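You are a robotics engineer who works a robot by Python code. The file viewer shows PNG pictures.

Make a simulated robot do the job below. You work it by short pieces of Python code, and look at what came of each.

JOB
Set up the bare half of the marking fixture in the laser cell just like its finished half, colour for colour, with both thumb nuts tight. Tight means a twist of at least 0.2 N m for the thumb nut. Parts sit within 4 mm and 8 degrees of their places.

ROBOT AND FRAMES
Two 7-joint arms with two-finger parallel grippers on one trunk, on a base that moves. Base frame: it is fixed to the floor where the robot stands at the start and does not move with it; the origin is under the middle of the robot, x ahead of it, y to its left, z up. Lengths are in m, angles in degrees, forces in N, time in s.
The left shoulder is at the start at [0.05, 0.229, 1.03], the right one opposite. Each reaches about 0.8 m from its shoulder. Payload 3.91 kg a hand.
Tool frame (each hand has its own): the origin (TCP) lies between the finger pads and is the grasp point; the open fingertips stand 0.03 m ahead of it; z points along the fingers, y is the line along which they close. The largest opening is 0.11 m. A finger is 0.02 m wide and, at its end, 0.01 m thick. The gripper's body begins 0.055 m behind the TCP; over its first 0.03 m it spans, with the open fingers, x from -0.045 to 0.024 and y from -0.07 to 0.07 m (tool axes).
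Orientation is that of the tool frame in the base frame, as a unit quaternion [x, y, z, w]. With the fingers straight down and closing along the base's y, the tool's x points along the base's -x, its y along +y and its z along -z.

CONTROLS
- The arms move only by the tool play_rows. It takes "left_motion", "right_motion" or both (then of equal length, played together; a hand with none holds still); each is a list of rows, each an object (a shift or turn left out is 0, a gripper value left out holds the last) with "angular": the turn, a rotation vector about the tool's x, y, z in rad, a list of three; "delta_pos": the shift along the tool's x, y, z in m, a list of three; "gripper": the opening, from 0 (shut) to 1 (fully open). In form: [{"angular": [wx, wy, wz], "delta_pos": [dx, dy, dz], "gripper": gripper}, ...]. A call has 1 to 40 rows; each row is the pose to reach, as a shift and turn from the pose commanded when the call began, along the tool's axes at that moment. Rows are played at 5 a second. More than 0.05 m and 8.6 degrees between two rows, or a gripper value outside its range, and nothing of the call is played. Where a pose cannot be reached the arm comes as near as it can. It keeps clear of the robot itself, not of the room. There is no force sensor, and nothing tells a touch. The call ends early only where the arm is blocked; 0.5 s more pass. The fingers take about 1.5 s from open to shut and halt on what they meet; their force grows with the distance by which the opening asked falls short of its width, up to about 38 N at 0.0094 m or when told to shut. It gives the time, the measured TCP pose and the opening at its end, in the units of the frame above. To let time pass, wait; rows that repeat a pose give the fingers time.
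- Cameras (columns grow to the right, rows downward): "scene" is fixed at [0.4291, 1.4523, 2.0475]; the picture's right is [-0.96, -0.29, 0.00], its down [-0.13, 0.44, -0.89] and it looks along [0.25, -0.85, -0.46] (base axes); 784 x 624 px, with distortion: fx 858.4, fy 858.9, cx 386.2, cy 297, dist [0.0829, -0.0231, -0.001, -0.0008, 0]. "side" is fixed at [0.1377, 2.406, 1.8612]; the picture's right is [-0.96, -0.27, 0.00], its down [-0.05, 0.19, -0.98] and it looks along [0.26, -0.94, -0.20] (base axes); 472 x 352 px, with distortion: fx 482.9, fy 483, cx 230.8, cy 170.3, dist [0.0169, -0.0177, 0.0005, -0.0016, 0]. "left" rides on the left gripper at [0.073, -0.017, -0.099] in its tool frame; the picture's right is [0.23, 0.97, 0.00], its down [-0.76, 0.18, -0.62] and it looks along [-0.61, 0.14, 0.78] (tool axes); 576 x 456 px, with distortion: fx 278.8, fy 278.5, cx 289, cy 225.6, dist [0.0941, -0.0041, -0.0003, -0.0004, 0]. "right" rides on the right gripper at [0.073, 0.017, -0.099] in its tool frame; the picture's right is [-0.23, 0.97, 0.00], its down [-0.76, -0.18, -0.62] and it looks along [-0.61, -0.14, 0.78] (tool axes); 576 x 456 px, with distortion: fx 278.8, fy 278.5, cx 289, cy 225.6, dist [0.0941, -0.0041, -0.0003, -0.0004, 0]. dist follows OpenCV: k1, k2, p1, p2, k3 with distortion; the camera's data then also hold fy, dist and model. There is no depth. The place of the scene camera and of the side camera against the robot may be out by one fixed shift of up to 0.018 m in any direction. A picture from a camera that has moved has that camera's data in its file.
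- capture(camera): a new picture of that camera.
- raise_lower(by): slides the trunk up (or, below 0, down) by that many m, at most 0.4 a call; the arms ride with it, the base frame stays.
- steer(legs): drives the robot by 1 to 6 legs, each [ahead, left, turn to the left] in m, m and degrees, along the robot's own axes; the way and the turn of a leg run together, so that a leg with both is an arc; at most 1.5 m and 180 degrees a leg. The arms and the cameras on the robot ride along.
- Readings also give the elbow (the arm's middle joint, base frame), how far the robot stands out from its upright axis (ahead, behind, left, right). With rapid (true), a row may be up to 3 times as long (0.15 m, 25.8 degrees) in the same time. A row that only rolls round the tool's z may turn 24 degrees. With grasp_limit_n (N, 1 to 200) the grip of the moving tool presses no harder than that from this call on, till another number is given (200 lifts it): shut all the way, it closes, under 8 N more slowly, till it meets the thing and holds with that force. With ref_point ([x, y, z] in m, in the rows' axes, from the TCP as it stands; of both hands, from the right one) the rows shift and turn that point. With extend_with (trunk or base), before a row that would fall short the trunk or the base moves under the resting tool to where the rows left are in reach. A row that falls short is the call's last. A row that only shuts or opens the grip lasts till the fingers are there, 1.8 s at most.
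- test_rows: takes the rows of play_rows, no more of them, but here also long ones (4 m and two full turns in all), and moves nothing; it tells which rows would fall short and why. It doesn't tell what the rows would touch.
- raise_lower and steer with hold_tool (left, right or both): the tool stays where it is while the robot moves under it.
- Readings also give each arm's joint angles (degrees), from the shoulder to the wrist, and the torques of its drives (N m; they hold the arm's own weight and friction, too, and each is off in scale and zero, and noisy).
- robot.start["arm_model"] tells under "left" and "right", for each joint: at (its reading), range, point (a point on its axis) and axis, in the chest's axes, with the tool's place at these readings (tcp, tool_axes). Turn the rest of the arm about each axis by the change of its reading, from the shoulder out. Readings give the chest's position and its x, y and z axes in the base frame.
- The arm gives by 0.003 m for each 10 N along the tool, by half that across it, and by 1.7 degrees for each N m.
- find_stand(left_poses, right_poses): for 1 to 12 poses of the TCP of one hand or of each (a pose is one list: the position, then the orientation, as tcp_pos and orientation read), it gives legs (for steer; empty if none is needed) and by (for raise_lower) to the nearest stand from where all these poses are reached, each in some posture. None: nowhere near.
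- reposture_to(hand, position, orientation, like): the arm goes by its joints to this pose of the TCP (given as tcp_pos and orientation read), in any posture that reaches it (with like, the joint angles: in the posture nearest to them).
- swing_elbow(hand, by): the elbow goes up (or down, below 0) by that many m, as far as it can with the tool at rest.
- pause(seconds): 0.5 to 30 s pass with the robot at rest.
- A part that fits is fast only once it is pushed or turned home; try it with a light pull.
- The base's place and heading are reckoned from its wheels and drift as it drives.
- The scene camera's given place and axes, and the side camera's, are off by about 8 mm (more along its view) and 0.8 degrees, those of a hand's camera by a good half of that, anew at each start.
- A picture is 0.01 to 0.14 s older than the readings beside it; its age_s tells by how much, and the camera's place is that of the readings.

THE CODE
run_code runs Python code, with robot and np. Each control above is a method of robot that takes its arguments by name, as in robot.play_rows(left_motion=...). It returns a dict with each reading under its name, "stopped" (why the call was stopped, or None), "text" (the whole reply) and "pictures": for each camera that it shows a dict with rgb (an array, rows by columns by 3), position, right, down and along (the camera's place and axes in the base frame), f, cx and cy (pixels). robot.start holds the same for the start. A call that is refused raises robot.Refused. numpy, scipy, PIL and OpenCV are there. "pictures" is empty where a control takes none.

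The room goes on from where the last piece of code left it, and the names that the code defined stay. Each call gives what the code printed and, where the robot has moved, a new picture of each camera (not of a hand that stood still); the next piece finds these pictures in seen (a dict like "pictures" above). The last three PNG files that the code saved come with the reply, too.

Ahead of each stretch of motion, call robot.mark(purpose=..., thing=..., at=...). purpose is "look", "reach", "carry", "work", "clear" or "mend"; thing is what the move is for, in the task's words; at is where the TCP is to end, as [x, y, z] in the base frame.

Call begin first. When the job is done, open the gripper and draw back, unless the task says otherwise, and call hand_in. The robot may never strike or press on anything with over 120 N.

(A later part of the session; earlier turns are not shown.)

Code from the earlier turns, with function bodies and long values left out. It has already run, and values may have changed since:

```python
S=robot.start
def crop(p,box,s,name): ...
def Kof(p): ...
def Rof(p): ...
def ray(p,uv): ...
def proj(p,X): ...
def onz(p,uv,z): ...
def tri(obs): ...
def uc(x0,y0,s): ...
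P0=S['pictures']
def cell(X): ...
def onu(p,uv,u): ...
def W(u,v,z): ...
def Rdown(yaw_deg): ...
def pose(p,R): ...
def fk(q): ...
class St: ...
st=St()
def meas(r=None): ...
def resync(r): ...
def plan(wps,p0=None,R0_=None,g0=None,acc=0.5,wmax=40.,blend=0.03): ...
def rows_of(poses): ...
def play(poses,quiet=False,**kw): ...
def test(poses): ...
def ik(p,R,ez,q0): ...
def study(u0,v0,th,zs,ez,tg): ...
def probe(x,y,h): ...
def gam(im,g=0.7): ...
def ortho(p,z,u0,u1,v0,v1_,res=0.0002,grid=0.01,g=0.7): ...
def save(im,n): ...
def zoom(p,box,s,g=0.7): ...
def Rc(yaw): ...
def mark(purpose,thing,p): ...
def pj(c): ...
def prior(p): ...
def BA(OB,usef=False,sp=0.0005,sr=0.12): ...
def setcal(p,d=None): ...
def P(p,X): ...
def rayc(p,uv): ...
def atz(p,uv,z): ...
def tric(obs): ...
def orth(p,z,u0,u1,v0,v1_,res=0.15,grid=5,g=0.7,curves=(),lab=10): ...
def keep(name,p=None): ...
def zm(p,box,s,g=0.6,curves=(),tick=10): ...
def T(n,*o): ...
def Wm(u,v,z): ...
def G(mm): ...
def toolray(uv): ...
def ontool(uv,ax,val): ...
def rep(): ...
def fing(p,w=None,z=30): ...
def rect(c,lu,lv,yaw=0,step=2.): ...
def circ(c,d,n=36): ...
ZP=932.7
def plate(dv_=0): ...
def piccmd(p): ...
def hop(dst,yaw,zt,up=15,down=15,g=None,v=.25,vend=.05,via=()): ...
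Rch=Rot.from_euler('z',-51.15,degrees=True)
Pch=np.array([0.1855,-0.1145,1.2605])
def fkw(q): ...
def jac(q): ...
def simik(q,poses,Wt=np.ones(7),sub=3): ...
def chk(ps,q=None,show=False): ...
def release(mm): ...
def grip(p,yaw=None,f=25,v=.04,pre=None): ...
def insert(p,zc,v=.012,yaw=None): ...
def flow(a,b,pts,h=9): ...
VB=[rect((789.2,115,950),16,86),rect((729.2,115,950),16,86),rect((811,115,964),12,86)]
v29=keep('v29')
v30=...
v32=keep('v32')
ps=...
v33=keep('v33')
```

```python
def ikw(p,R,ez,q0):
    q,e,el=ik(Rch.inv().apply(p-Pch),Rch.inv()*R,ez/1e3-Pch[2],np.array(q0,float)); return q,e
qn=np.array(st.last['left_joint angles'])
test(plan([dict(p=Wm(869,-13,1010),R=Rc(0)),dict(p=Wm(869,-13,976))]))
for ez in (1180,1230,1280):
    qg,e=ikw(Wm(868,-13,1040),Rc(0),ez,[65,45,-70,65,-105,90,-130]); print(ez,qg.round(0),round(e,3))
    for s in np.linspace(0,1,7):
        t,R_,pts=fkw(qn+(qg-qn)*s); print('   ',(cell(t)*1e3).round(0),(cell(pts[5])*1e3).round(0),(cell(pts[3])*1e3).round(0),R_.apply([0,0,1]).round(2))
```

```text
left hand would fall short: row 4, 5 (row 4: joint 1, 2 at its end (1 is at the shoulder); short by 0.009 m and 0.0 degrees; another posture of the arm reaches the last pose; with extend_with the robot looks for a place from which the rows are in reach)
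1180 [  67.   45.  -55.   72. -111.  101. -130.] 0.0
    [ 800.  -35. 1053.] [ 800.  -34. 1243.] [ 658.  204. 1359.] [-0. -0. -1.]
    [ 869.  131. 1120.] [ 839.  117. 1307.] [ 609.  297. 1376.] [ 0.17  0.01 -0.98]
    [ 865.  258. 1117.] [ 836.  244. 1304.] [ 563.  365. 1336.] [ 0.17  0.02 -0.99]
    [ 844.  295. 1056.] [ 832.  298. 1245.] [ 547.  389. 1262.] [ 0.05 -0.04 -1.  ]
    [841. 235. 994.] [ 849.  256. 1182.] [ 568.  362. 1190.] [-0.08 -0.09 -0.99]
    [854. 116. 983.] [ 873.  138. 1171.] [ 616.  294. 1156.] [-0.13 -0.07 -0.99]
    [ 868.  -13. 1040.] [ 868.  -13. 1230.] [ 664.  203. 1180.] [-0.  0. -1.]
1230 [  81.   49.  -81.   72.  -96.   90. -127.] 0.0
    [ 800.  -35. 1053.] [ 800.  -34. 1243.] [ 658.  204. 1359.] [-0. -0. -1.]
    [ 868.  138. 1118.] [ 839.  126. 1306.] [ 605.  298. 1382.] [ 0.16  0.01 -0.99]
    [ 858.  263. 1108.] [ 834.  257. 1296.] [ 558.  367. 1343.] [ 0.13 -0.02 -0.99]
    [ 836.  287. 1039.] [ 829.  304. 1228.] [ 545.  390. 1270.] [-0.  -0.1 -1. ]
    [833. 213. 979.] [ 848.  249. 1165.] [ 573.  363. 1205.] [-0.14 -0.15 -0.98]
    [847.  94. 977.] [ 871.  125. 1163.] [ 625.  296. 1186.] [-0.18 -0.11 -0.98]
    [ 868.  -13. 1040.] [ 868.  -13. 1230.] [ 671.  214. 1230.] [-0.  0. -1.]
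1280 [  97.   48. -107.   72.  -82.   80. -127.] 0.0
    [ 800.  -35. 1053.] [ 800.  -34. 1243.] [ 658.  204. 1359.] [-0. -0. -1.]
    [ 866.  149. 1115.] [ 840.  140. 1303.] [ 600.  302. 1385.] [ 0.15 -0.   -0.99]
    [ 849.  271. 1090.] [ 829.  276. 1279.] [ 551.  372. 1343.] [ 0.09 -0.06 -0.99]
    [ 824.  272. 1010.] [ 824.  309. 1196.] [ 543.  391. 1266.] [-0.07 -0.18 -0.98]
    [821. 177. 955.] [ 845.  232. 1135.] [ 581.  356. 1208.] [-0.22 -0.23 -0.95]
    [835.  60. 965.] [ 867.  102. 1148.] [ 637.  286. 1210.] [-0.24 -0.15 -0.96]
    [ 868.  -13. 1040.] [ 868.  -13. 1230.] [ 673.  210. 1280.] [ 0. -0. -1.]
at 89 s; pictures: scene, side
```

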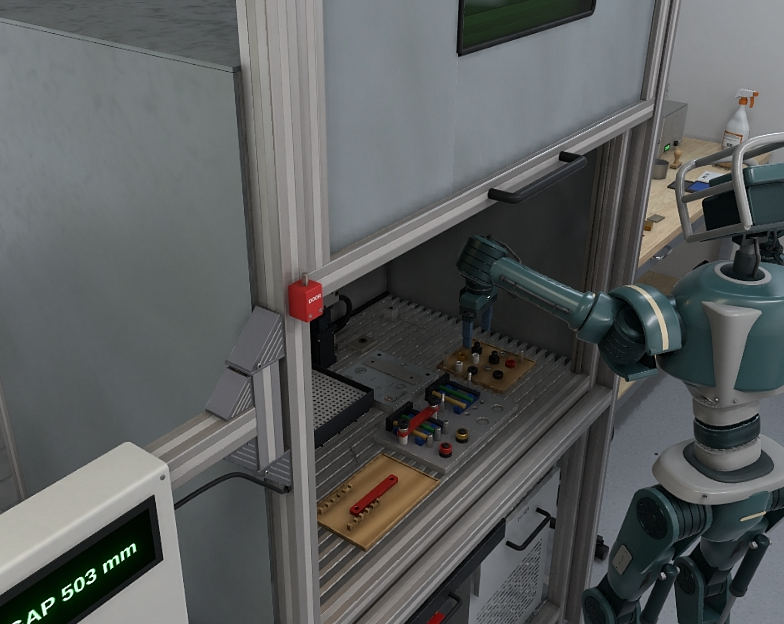

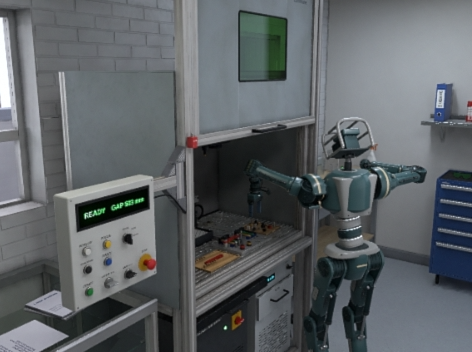

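```python
def jpath(qa,qb,show=False):
    T=np.array([[cell(x)*1e3 for x in (lambda t,R_,pts:(t,pts[5],pts[3]))(*fkw(qa+(qb-qa)*s))] for s in np.linspace(0,1,21)])
    a,b=T[0,0],T[-1,0]; s=np.clip((T[:,0]-a)@(b-a)/((b-a)@(b-a)),0,1); dev=np.linalg.norm(T[:,0]-a-s[:,None]*(b-a),axis=1).max()
    if show: print(T[::2].reshape(-1,9).round(0))
    return dict(dev=round(dev),zmin=round(T[:,0,2].min()),wr=round(T[:,1,2].max()),el=round(T[:,2,2].max()),L=round(np.linalg.norm(np.diff(T[:,0],axis=0),axis=1).sum()))
for p in [(800,100,1070),(800,150,1070),(800,200,1070),(780,160,1070),(750,130,1070),(820,180,1080)]:
    for ez in (1200,1230):
        qg,e=ikw(Wm(*p),Rc(0),ez,[50,70,-50,95,-100,90,-125]); print(p,ez,qg.round(0),jpath(qn,qg))
```

```text
(800, 100, 1070) 1200 [  54.   70.  -45.   99. -100.  102. -127.] {'dev': 150, 'zmin': 1053, 'wr': 1320, 'el': 1386, 'L': 494}
(800, 100, 1070) 1230 [  69.   73.  -65.   99.  -95.   96. -126.] {'dev': 160, 'zmin': 1053, 'wr': 1324, 'el': 1393, 'L': 522}
(800, 150, 1070) 1200 [  39.   75.  -29.   99. -100.  102. -133.] {'dev': 103, 'zmin': 1053, 'wr': 1322, 'el': 1384, 'L': 433}
(800, 150, 1070) 1230 [  56.   79.  -52.   99.  -95.   96. -132.] {'dev': 116, 'zmin': 1053, 'wr': 1328, 'el': 1393, 'L': 467}
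(800, 200, 1070) 1200 [  18.   77.   -8.   97. -101.  102. -141.] {'dev': 77, 'zmin': 1053, 'wr': 1320, 'el': 1377, 'L': 376}
(800, 200, 1070) 1230 [  27.   83.  -22.   97.  -95.   96. -140.] {'dev': 79, 'zmin': 1053, 'wr': 1322, 'el': 1385, 'L': 386}
(780, 160, 1070) 1200 [  26.   77.  -17.  104.  -99.  102. -132.] {'dev': 80, 'zmin': 1053, 'wr': 1315, 'el': 1380, 'L': 379}
(780, 160, 1070) 1230 [  41.   82.  -36.  104.  -95.   96. -131.] {'dev': 91, 'zmin': 1053, 'wr': 1321, 'el': 1389, 'L': 406}
(750, 130, 1070) 1200 [  28.   77.  -20.  111.  -98.  102. -124.] {'dev': 92, 'zmin': 1053, 'wr': 1308, 'el': 1380, 'L': 371}
(750, 130, 1070) 1230 [  44.   82.  -40.  111.  -94.   96. -123.] {'dev': 105, 'zmin': 1053, 'wr': 1314, 'el': 1390, 'L': 402}
(820, 180, 1080) 1200 [  38.   74.  -25.   93. -102.  104. -140.] {'dev': 90, 'zmin': 1053, 'wr': 1332, 'el': 1383, 'L': 441}
(820, 180, 1080) 1230 [  54.   79.  -47.   93.  -96.   98. -139.] {'dev': 101, 'zmin': 1053, 'wr': 1336, 'el': 1393, 'L': 470}
at 89 s; pictures: none, as the robot has not moved
```

```python
tp=Wm(750,130,1070)
qg,e=ikw(tp,Rc(0),1230,[50,70,-50,95,-100,90,-125]); jpath(qn,qg,True)
mark('reach','steel pin',tp)
r=robot.reposture_to(hand='left',position=[float(x) for x in tp],orientation=[float(x) for x in Rc(0).as_quat()],like=[float(x) for x in qg])
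st.last=r; st.p=tp; st.R=Rc(0); print(r['stopped']); rep()
v34=keep('v34'); piccmd(v34)
save(orth(v34,ZP,640,830,35,200,0.17,curves=plate()),'a.png')
```

```text
[[ 800.  -35. 1053.  800.  -34. 1243.  658.  204. 1359.]
 [ 823.   30. 1087.  809.   19. 1276.  637.  242. 1380.]
 [ 830.   91. 1111.  810.   71. 1299.  613.  280. 1390.]
 [ 826.  143. 1125.  805.  119. 1312.  589.  314. 1388.]
 [ 815.  183. 1127.  796.  158. 1314.  568.  343. 1376.]
 [ 800.  208. 1120.  786.  186. 1308.  551.  367. 1356.]
 [ 786.  217. 1106.  777.  200. 1295.  541.  383. 1330.]
 [ 773.  211. 1091.  769.  201. 1281.  538.  392. 1302.]
 [ 763.  193. 1078.  763.  188. 1268.  542.  392. 1273.]
 [ 756.  164. 1070.  757.  163. 1260.  553.  384. 1248.]
 [ 750.  130. 1070.  750.  130. 1260.  570.  369. 1230.]]
None
t 92.5 cmd [ 750.  130. 1070.] err [-1.4 -0.   0. ] [-0.11 -0.02 -0.04] w 89.7 q [40, 82, -36, 112, -94, 96, -123] tau [8.94, 10.32, 6.96, 0.44, -0.04, 0.17, 0.02] elb [ 570.  372. 1230.]
pic-cmd [-1.3 -0.1 -0.2] [-0.01  0.09 -0.1 ] tt [ 749.1  130.  1069.9]
at 92 s; pictures: scene, left, side, a.png
```

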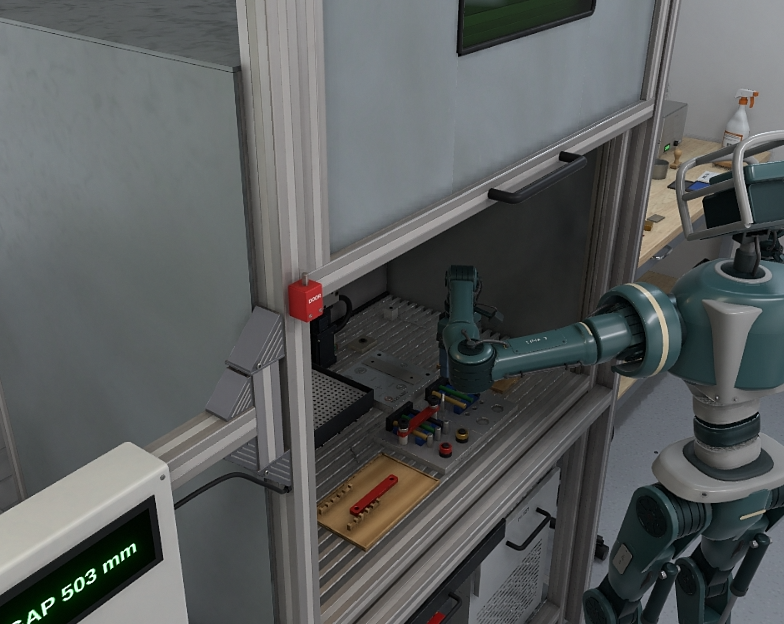

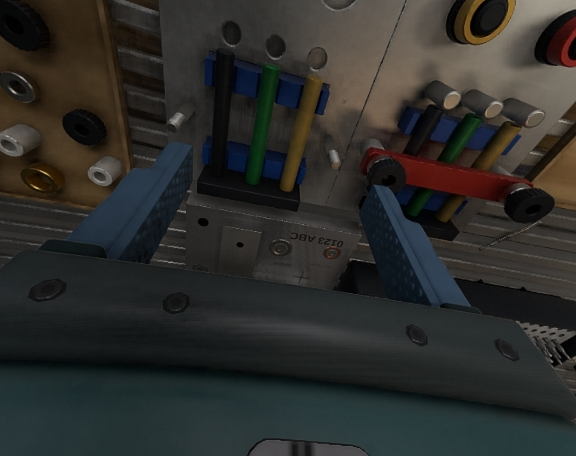

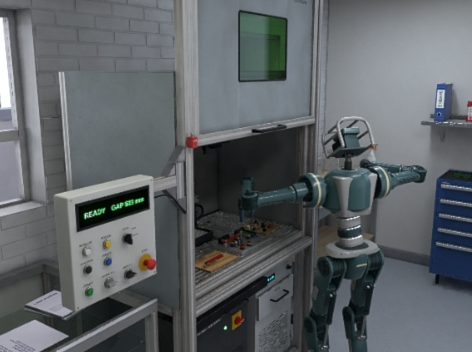

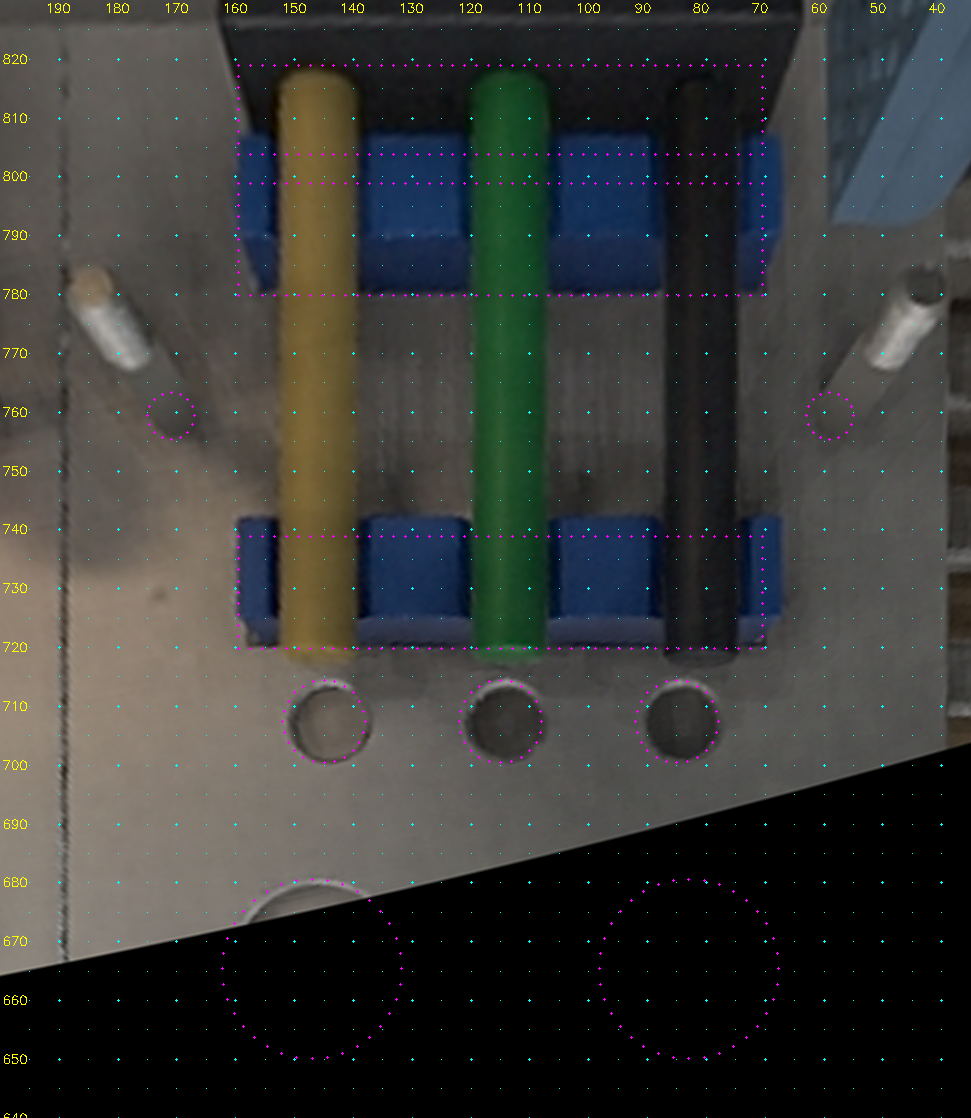

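```python
VC=114.2
ps=plan([dict(p=Wm(869,-13,1040),R=Rc(0),g=G(28),b=.035),dict(p=Wm(869,-13,1008),g=G(24),b=0),dict(p=Wm(869,-13,997),v=.05)])
chk(ps);test(ps)
mark('reach','steel pin',Wm(869,-13,977))
play(ps); v35=keep('v35'); piccmd(v35)
def cyl(c,d,z0,z1): return [circ((c[0],c[1],z0),d,24),circ((c[0],c[1],z1),d,24)]
save(orth(v35,959.2,845,900,-45,15,0.08,curves=cyl((873,-13),12,923.2,959.2)),'a.png')
```

```text
rows 9 end q [  59.   42.  -48.   70. -118.   99. -132.] margin [107.  65.  99.  34.  46.   9.  40.] elbow z 1148.0 1217.0 max dq 8.8
every row is in reach
t 94.7 cmd [869. -13. 997.] err [ 0.6 -1.1  0.8] [0.07 0.25 0.1 ] w 29.2 q [60, 43, -51, 70, -117, 98, -132] tau [16.09, 4.18, 5.78, 2.5, 0.02, -0.04, -0.08] elb [ 658.  193. 1156.]
pic-cmd [ 0.3 -0.6 -0.3] [ 0.06  0.33 -0.05] tt [869.3 -13.6 997.2]
at 95 s; pictures: scene, left, side, a.png
```

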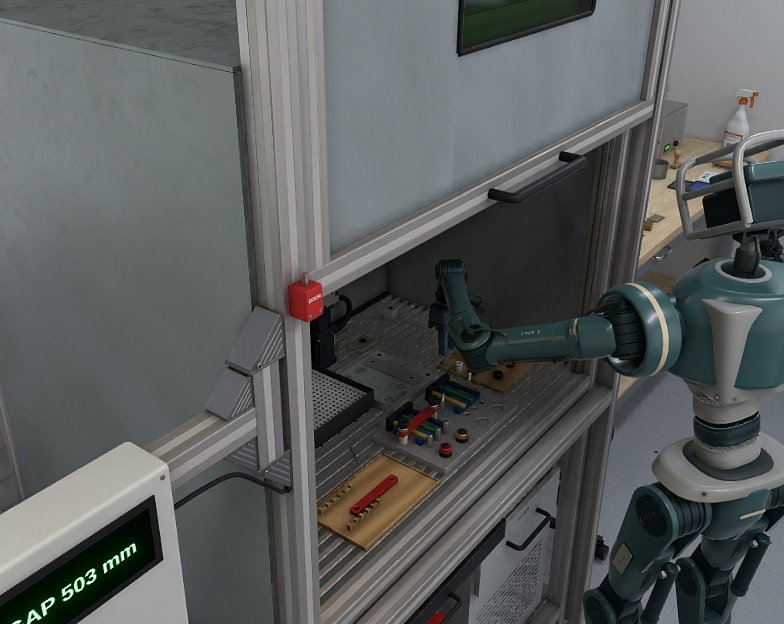

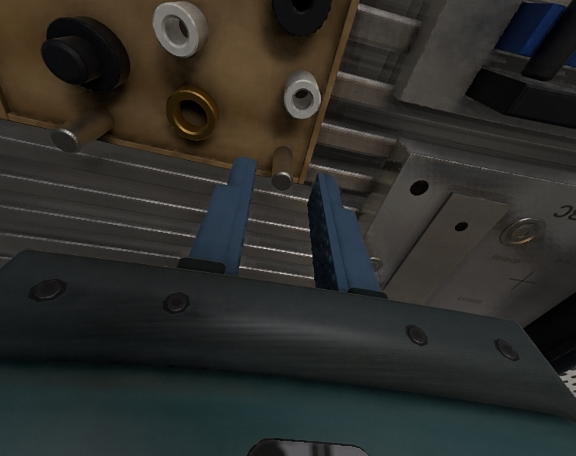

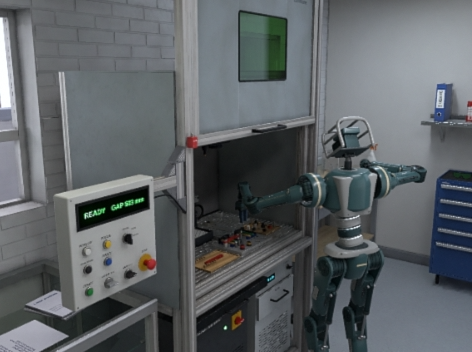

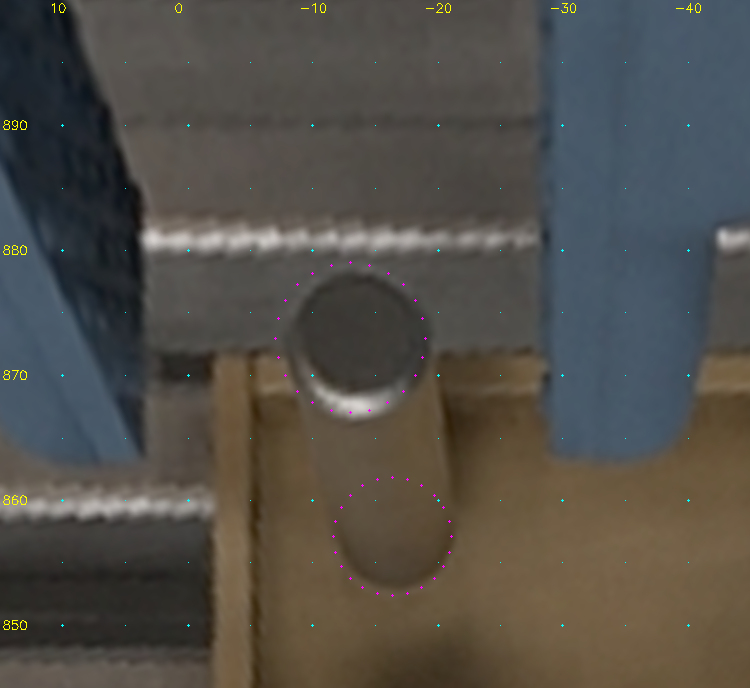

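```python
mark('reach','steel pin',Wm(869,-13.1,977))
grip((869.0,-13.1,976.7),0,f=20); v36=keep('v36'); piccmd(v36)
print('bottom in tool',v36['tt'][2]*1e3-923.2)
def totool(p,X): return ((np.array(X)/1e3-p['tt'])@p['Rt'])*1e3
def fromtool(p,x): return (p['Rt']@np.array(x)/1e3+p['tt'])*1e3
if 9<st.last['left_width']*1e3<13:
    ps=hop((703.8,144.5,991),0,1048,up=25,down=25,via=[dict(p=Wm(720,30,1048),v=.25,b=.05)]); chk(ps);test(ps)
    mark('carry','steel pin',Wm(703.8,144.5,980))
    play(ps); v37=keep('v37'); piccmd(v37)
    save(np.hstack([zm(v36,(255,120,325,215),7,g=.55),zm(v37,(255,120,325,215),7,g=.55)]),'b.png')
    save(orth(v37,ZP,680,740,65,165,0.09,g=.55,curves=plate()),'a.png')
```

```text
t 96.7 cmd [869.  -13.1 976.7] err [ 0.4 -0.7 -0.2] [0.07 0.25 0.1 ] w 10.9 q [58, 42, -51, 69, -117, 96, -132] tau [16.43, 5.05, 5.78, 2.88, 0.07, 0.12, -0.06] elb [ 656.  195. 1148.]
pic-cmd [-1.8 -0.9 -1. ] [ 0.07  0.32 -0.03] tt [868.5 -13.7 976.3]
bottom in tool 53.103592343202195
rows 13 end q [  29.   90.  -45.  120.  -98.   76. -119.] margin [95. 55. 96. 22. 47.  9. 40.] elbow z 1149.0 1268.0 max dq 13.9
every row is in reach
t 99.7 cmd [703.8 144.5 991. ] err [0.3 0.2 0.4] [-0.02  0.11 -0.02] w 10.5 q [34, 90, -50, 120, -98, 76, -119] tau [6.07, 12.49, 5.8, 0.92, -0.13, 0.0, -0.03] elb [ 546.  390. 1256.]
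pic-cmd [-0.1  1.   0.3] [-0.    0.11 -0.05] tt [703.8 144.9 991.2]
at 100 s; pictures: scene, left, side, b.png, a.png
```

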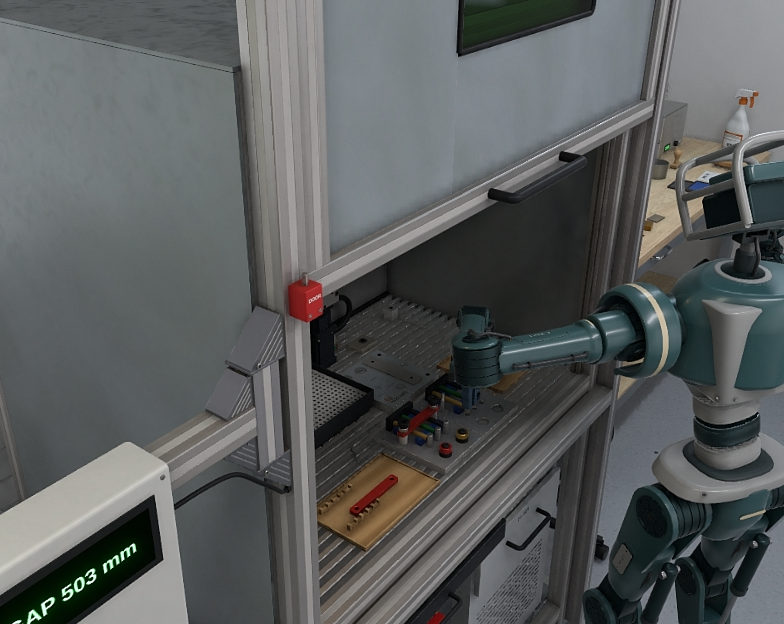

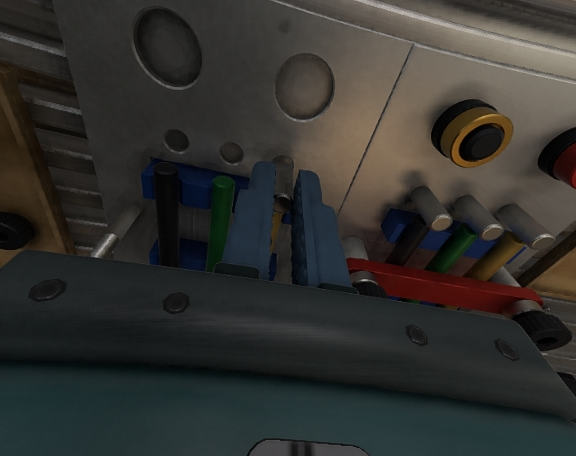

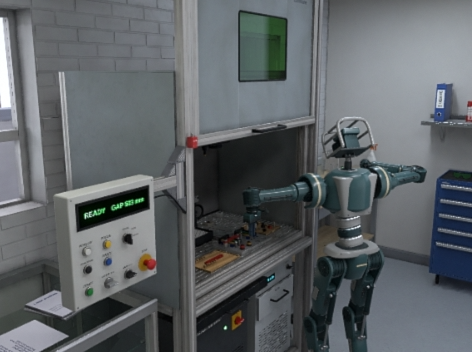

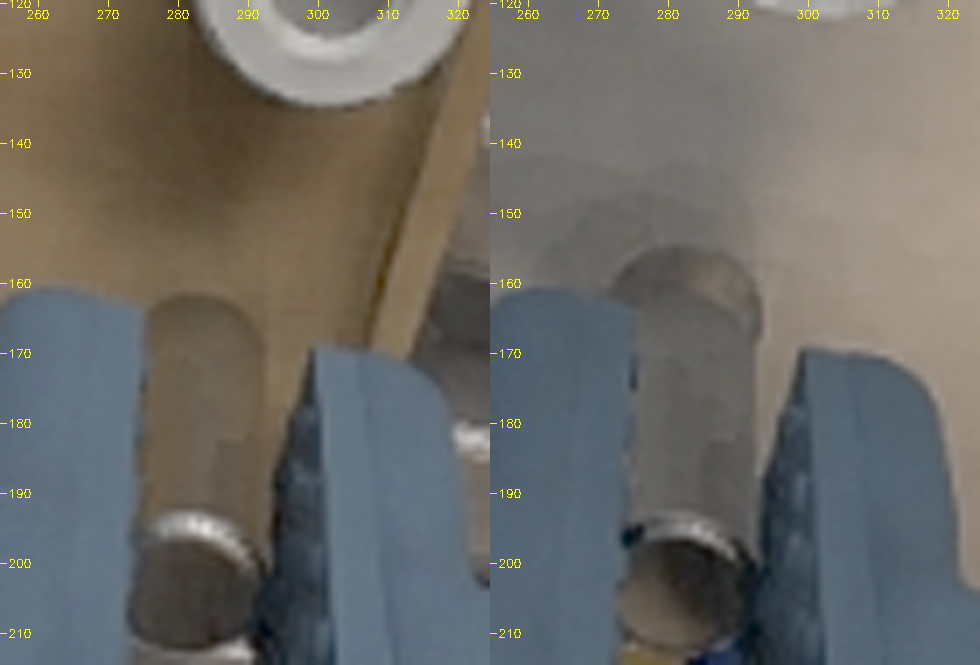

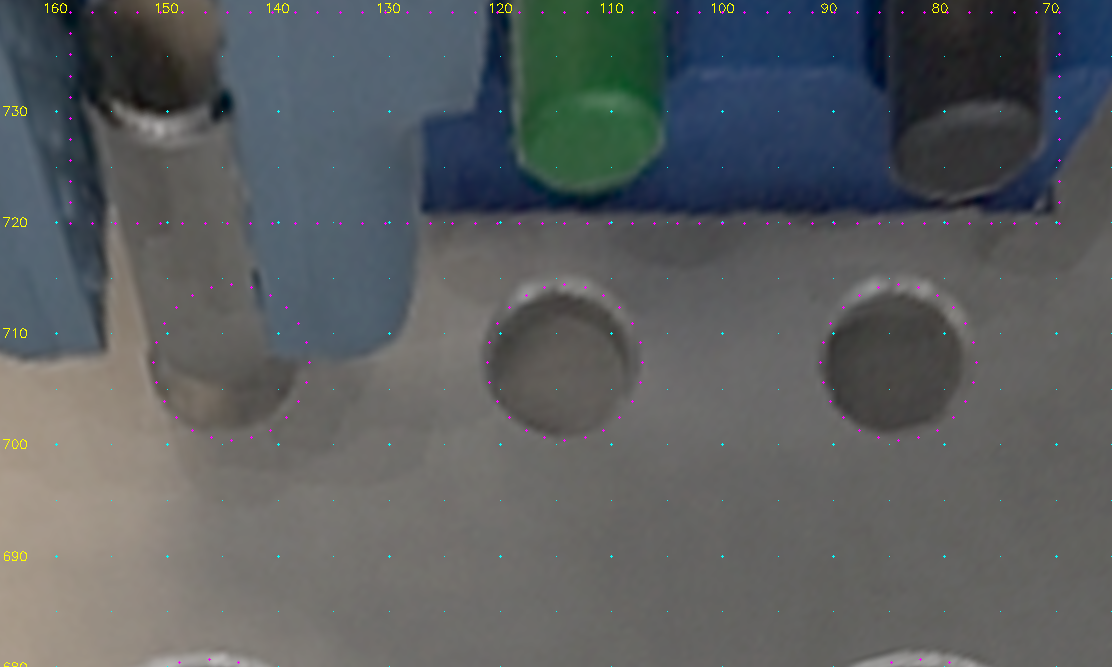

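```python
print('top',ontool((282.0,203.8),2,17.1),'bot edge',ontool((282.7,161.4),2,53.1))
def tcyl(p,x,y,d,z0,z1,n=24):
    t=np.linspace(0,2*np.pi,n,endpoint=False)
    return [np.c_[x+d/2*np.cos(t),y+d/2*np.sin(t),z+0*t]/1e3@p['Rt'].T+p['tt'] for z in (z0,z1)]
x,y,_=ontool((282.0,203.8),2,17.1)
print(fromtool(v37,(x,y,53.1)))
save(np.hstack([zm(p,(260,145,305,220),10,g=.55,curves=tcyl(p,x,y,12,18.1,52.1)+tcyl(p,x,y,10,17.1,17.1)) for p in (v36,v37)]),'a.png')
```

```text
top [-3.8436  0.3644 17.1   ] bot edge [ 0.7691 -0.6826 53.1   ]
[707.6186 145.2526 938.1123]
at 100 s; pictures: a.png
```

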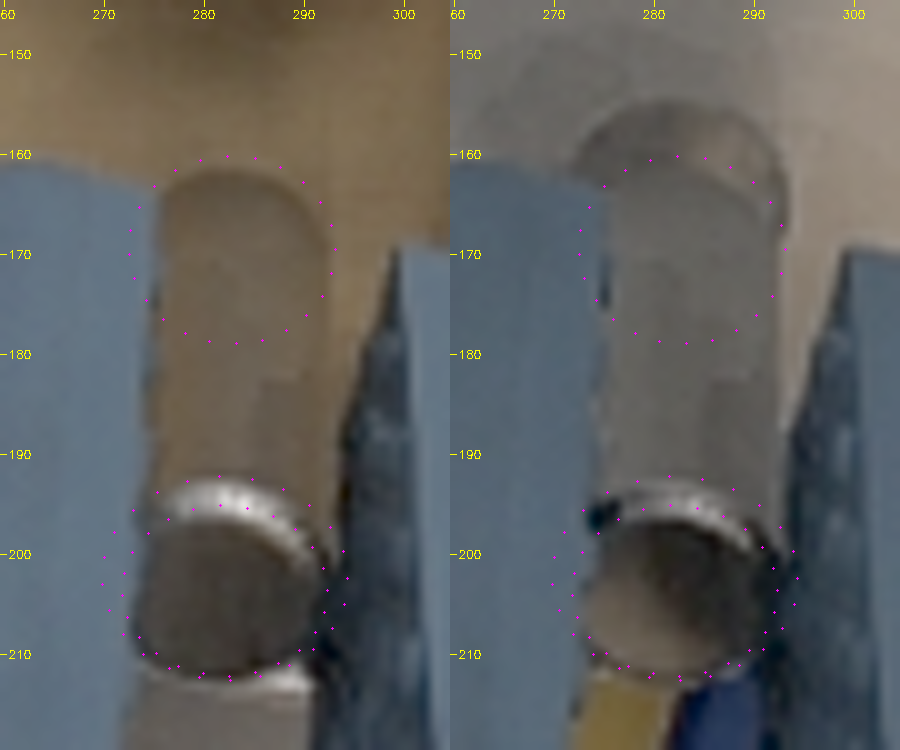

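```python
mark('carry','steel pin',Wm(703.7,144.1,979))
insert((703.7,144.1,979.0),988); v38=keep('v38'); piccmd(v38)
save(np.hstack([zm(p,(255,140,315,220),8,g=.55) for p in (v37,v38)]),'a.png')
save(orth(v35,959.2,850,905,-140,-85,0.1),'b.png')
```

```text
t 101.0 cmd [703.7 144.1 979. ] err [-0.4 -0.1  2.1] [-0.02  0.11 -0.02] w 10.5 q [33, 89, -50, 119, -100, 75, -118] tau [3.5, 9.63, 4.33, 0.01, -0.19, -0.38, 0.05] elb [ 553.  387. 1253.]
pic-cmd [-0.2 -1.6  2.8] [-0.02  0.07 -0.14] tt [703.5 143.5 980.6]
at 101 s; pictures: scene, left, side, a.png, b.png
```

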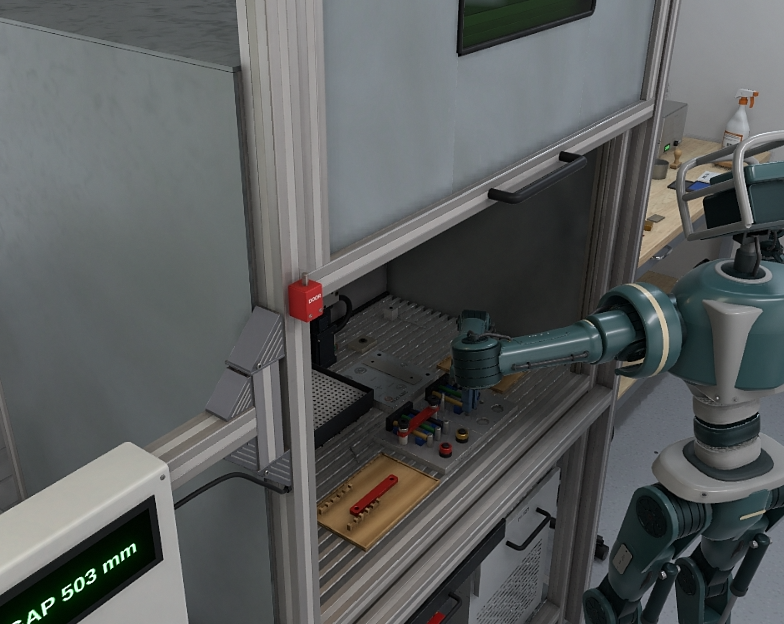

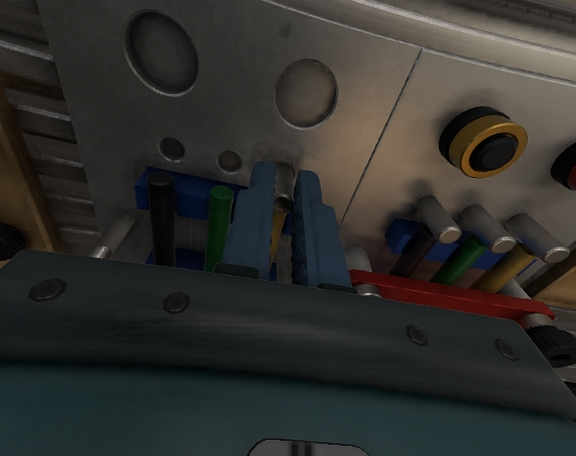

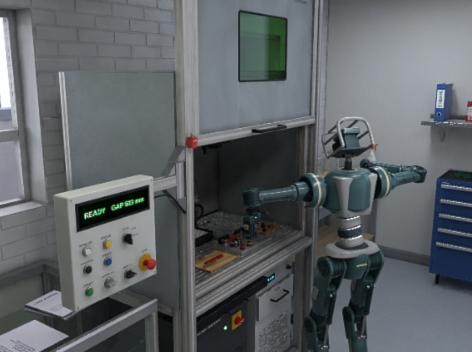

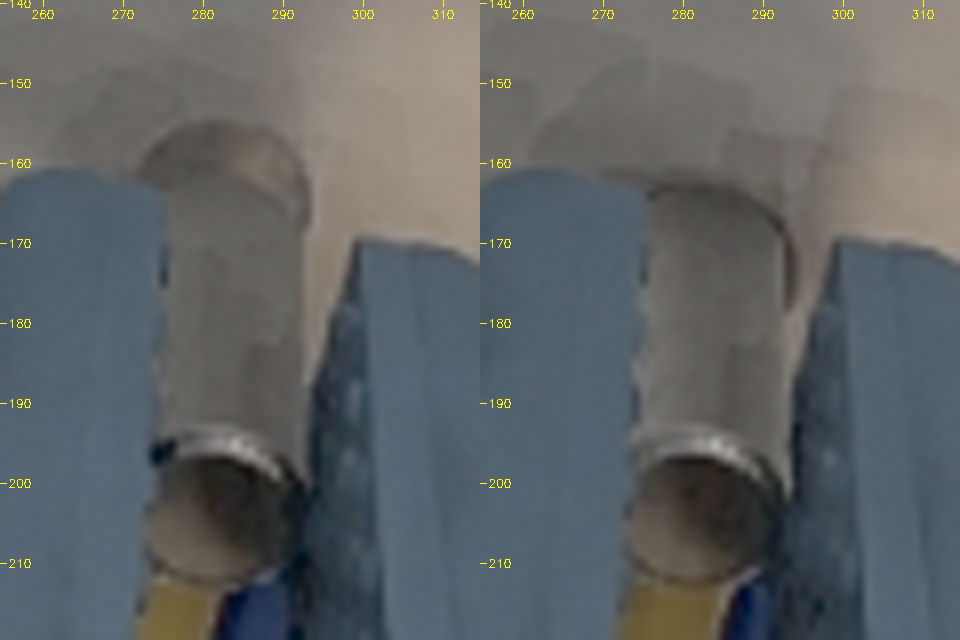

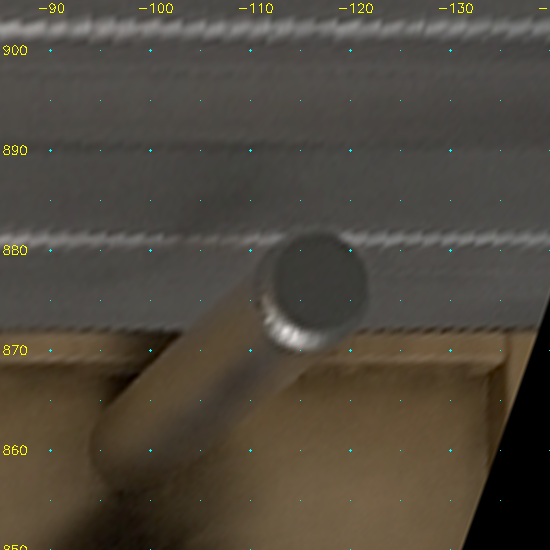

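```python
mark('clear','steel pin',st.p+[0,0,.025]); release(20); v39=keep('v39'); rep(); piccmd(v39)
save(orth(v39,962.7,685,735,125,315,0.12,g=.55,curves=[circ((707.9,v,962.7),10,16) for v in (144.6,234.6,264.6,294.6)]+[circ((707.9,v,932.7),14,16) for v in (144.6,234.6,264.6,294.6)]),'a.png')
```

```text
t 101.7 cmd [703.7 144.1 979. ] err [-1.5 -0.5 -0.3] [ 0.11  0.02 -0.02] w 19.8 q [32, 89, -51, 119, -100, 74, -118] tau [6.65, 12.21, 6.21, 0.81, 0.07, -0.01, -0.07] elb [ 548.  387. 1253.]
pic-cmd [-1.1 -0.6 -1.2] [ 0.02  0.18 -0.  ] tt [702.9 143.7 978.5]
at 102 s; pictures: scene, left, side, a.png
```

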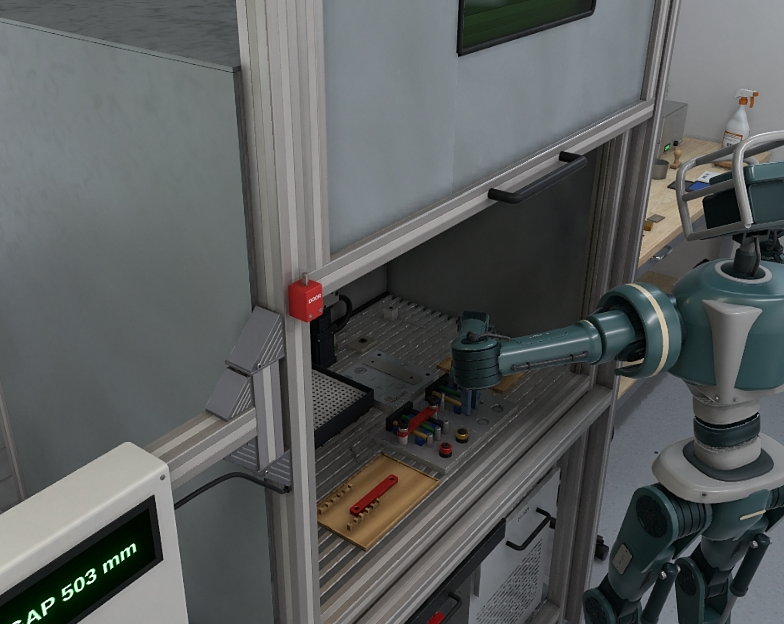

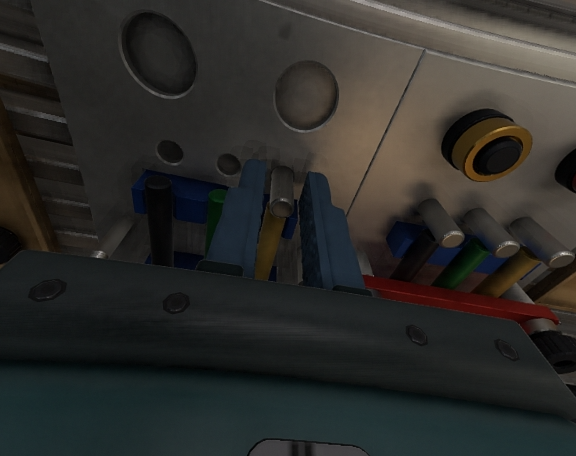

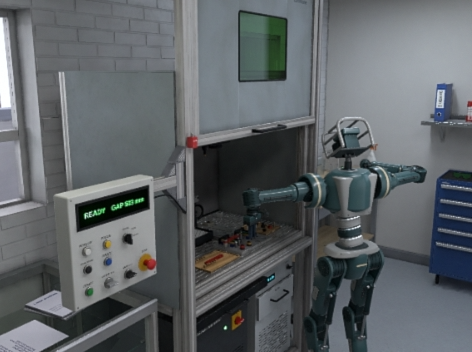

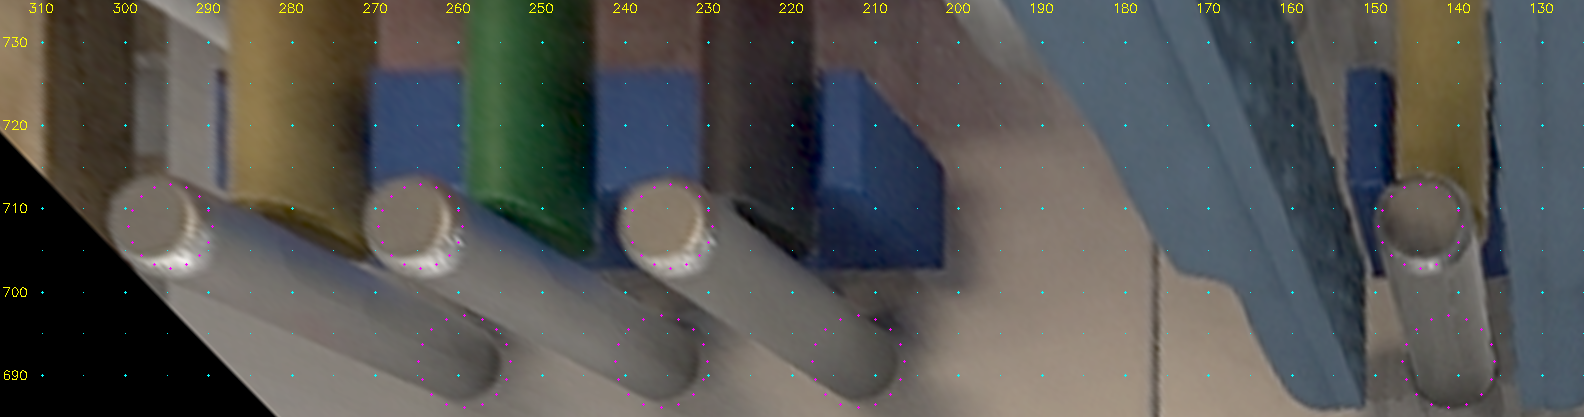

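```python
ps=hop((872.7,-116.4,997),0,1030,up=22,down=11,g=G(24),via=[]); chk(ps);test(ps)
mark('reach','second steel pin',Wm(872.7,-116.4,977))
play(ps); v40=keep('v40'); piccmd(v40)
save(orth(v40,959.2,850,900,-145,-90,0.1,curves=cyl((876.7,-116.9),12,923.2,959.2)),'a.png')
```

```text
rows 12 end q [  68.   26.  -56.   54. -120.   96. -130.] margin [99. 49. 91. 24. 44. 11. 42.] elbow z 1156.0 1259.0 max dq 13.7
every row is in reach
t 104.6 cmd [ 872.7 -116.4  997. ] err [0.2 0.  1.9] [-0.23 -0.04 -0.15] w 24.2 q [68, 27, -57, 54, -119, 96, -130] tau [18.67, 2.77, 4.85, 2.9, 0.08, 0.01, -0.13] elb [ 670.  102. 1166.]
pic-cmd [-1.2 -1.   0.8] [-0.22  0.01 -0.17] tt [ 872.4 -116.7  997.9]
at 105 s; pictures: scene, left, side, a.png
```

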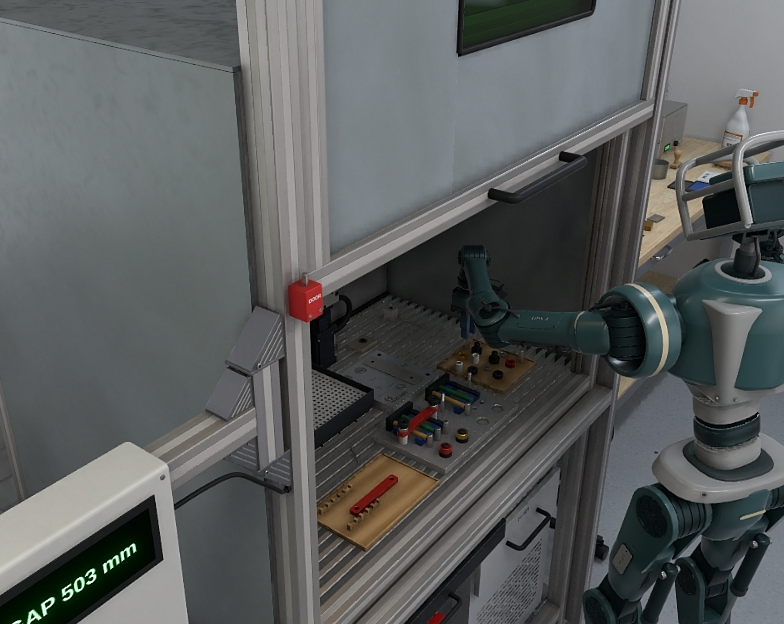

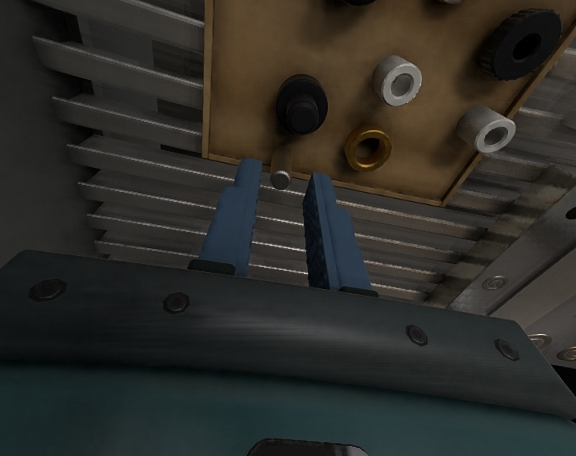

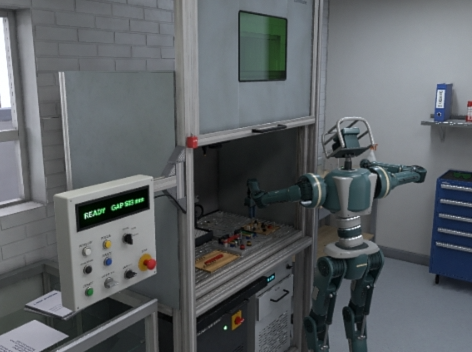

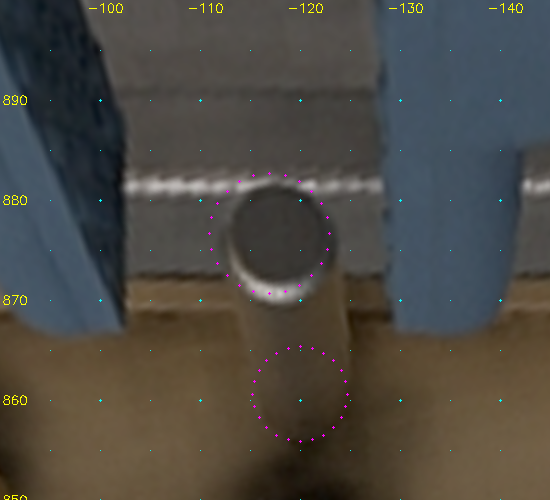

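```python
mark('reach','second steel pin',Wm(872.8,-117.6,976.5))
grip((872.8,-117.6,976.5),0,f=20,pre=993); v41=keep('v41'); piccmd(v41)
print('bottom in tool',v41['tt'][2]*1e3-923.2)
if 9<st.last['left_width']*1e3<13:
    ps=hop((703.7,114.1,991),0,1048,up=25,down=25,via=[dict(p=Wm(725,20,1048),v=.25,b=.05)]); chk(ps);test(ps)
    mark('carry','second steel pin',Wm(703.7,114.1,980))
    play(ps); v42=keep('v42'); piccmd(v42)
    save(np.hstack([zm(p,(260,145,305,220),10,g=.55,curves=tcyl(p,-4.2,.2,11.5,18.1,52.1)+tcyl(p,-4.2,.2,9.5,17.1,17.1)) for p in (v37,v41,v42)]),'b.png')
    save(orth(v42,ZP,680,740,65,165,0.09,g=.55,curves=plate()),'a.png')
```

```text
t 106.6 cmd [ 872.8 -117.6  976.5] err [ 0.1 -1.3  0.6] [-0.09 -0.13 -0.02] w 10.6 q [67, 26, -57, 52, -120, 93, -130] tau [19.07, 2.41, 5.0, 2.75, 0.08, 0.14, -0.05] elb [ 665.  100. 1160.]
pic-cmd [-1.3 -0.  -1. ] [-0.11  0.07 -0.18] tt [ 872.4 -118.   976.4]
bottom in tool 53.159064458708826
rows 14 end q [  34.   83.  -46.  120. -101.   82. -115.] margin [99. 49. 90. 23. 44.  8. 42.] elbow z 1159.0 1236.0 max dq 15.5
every row is in reach
t 109.9 cmd [703.7 114.1 991. ] err [-0.2  0.4  0.6] [-0.09 -0.13 -0.02] w 10.6 q [42, 84, -56, 120, -101, 80, -114] tau [7.31, 8.99, 6.45, 1.57, 0.0, 0.08, 0.0] elb [ 567.  378. 1234.]
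pic-cmd [-1.6  0.3 -0.1] [-0.18  0.03 -0.01] tt [703.1 114.3 991.2]
at 110 s; pictures: scene, left, side, b.png, a.png
```

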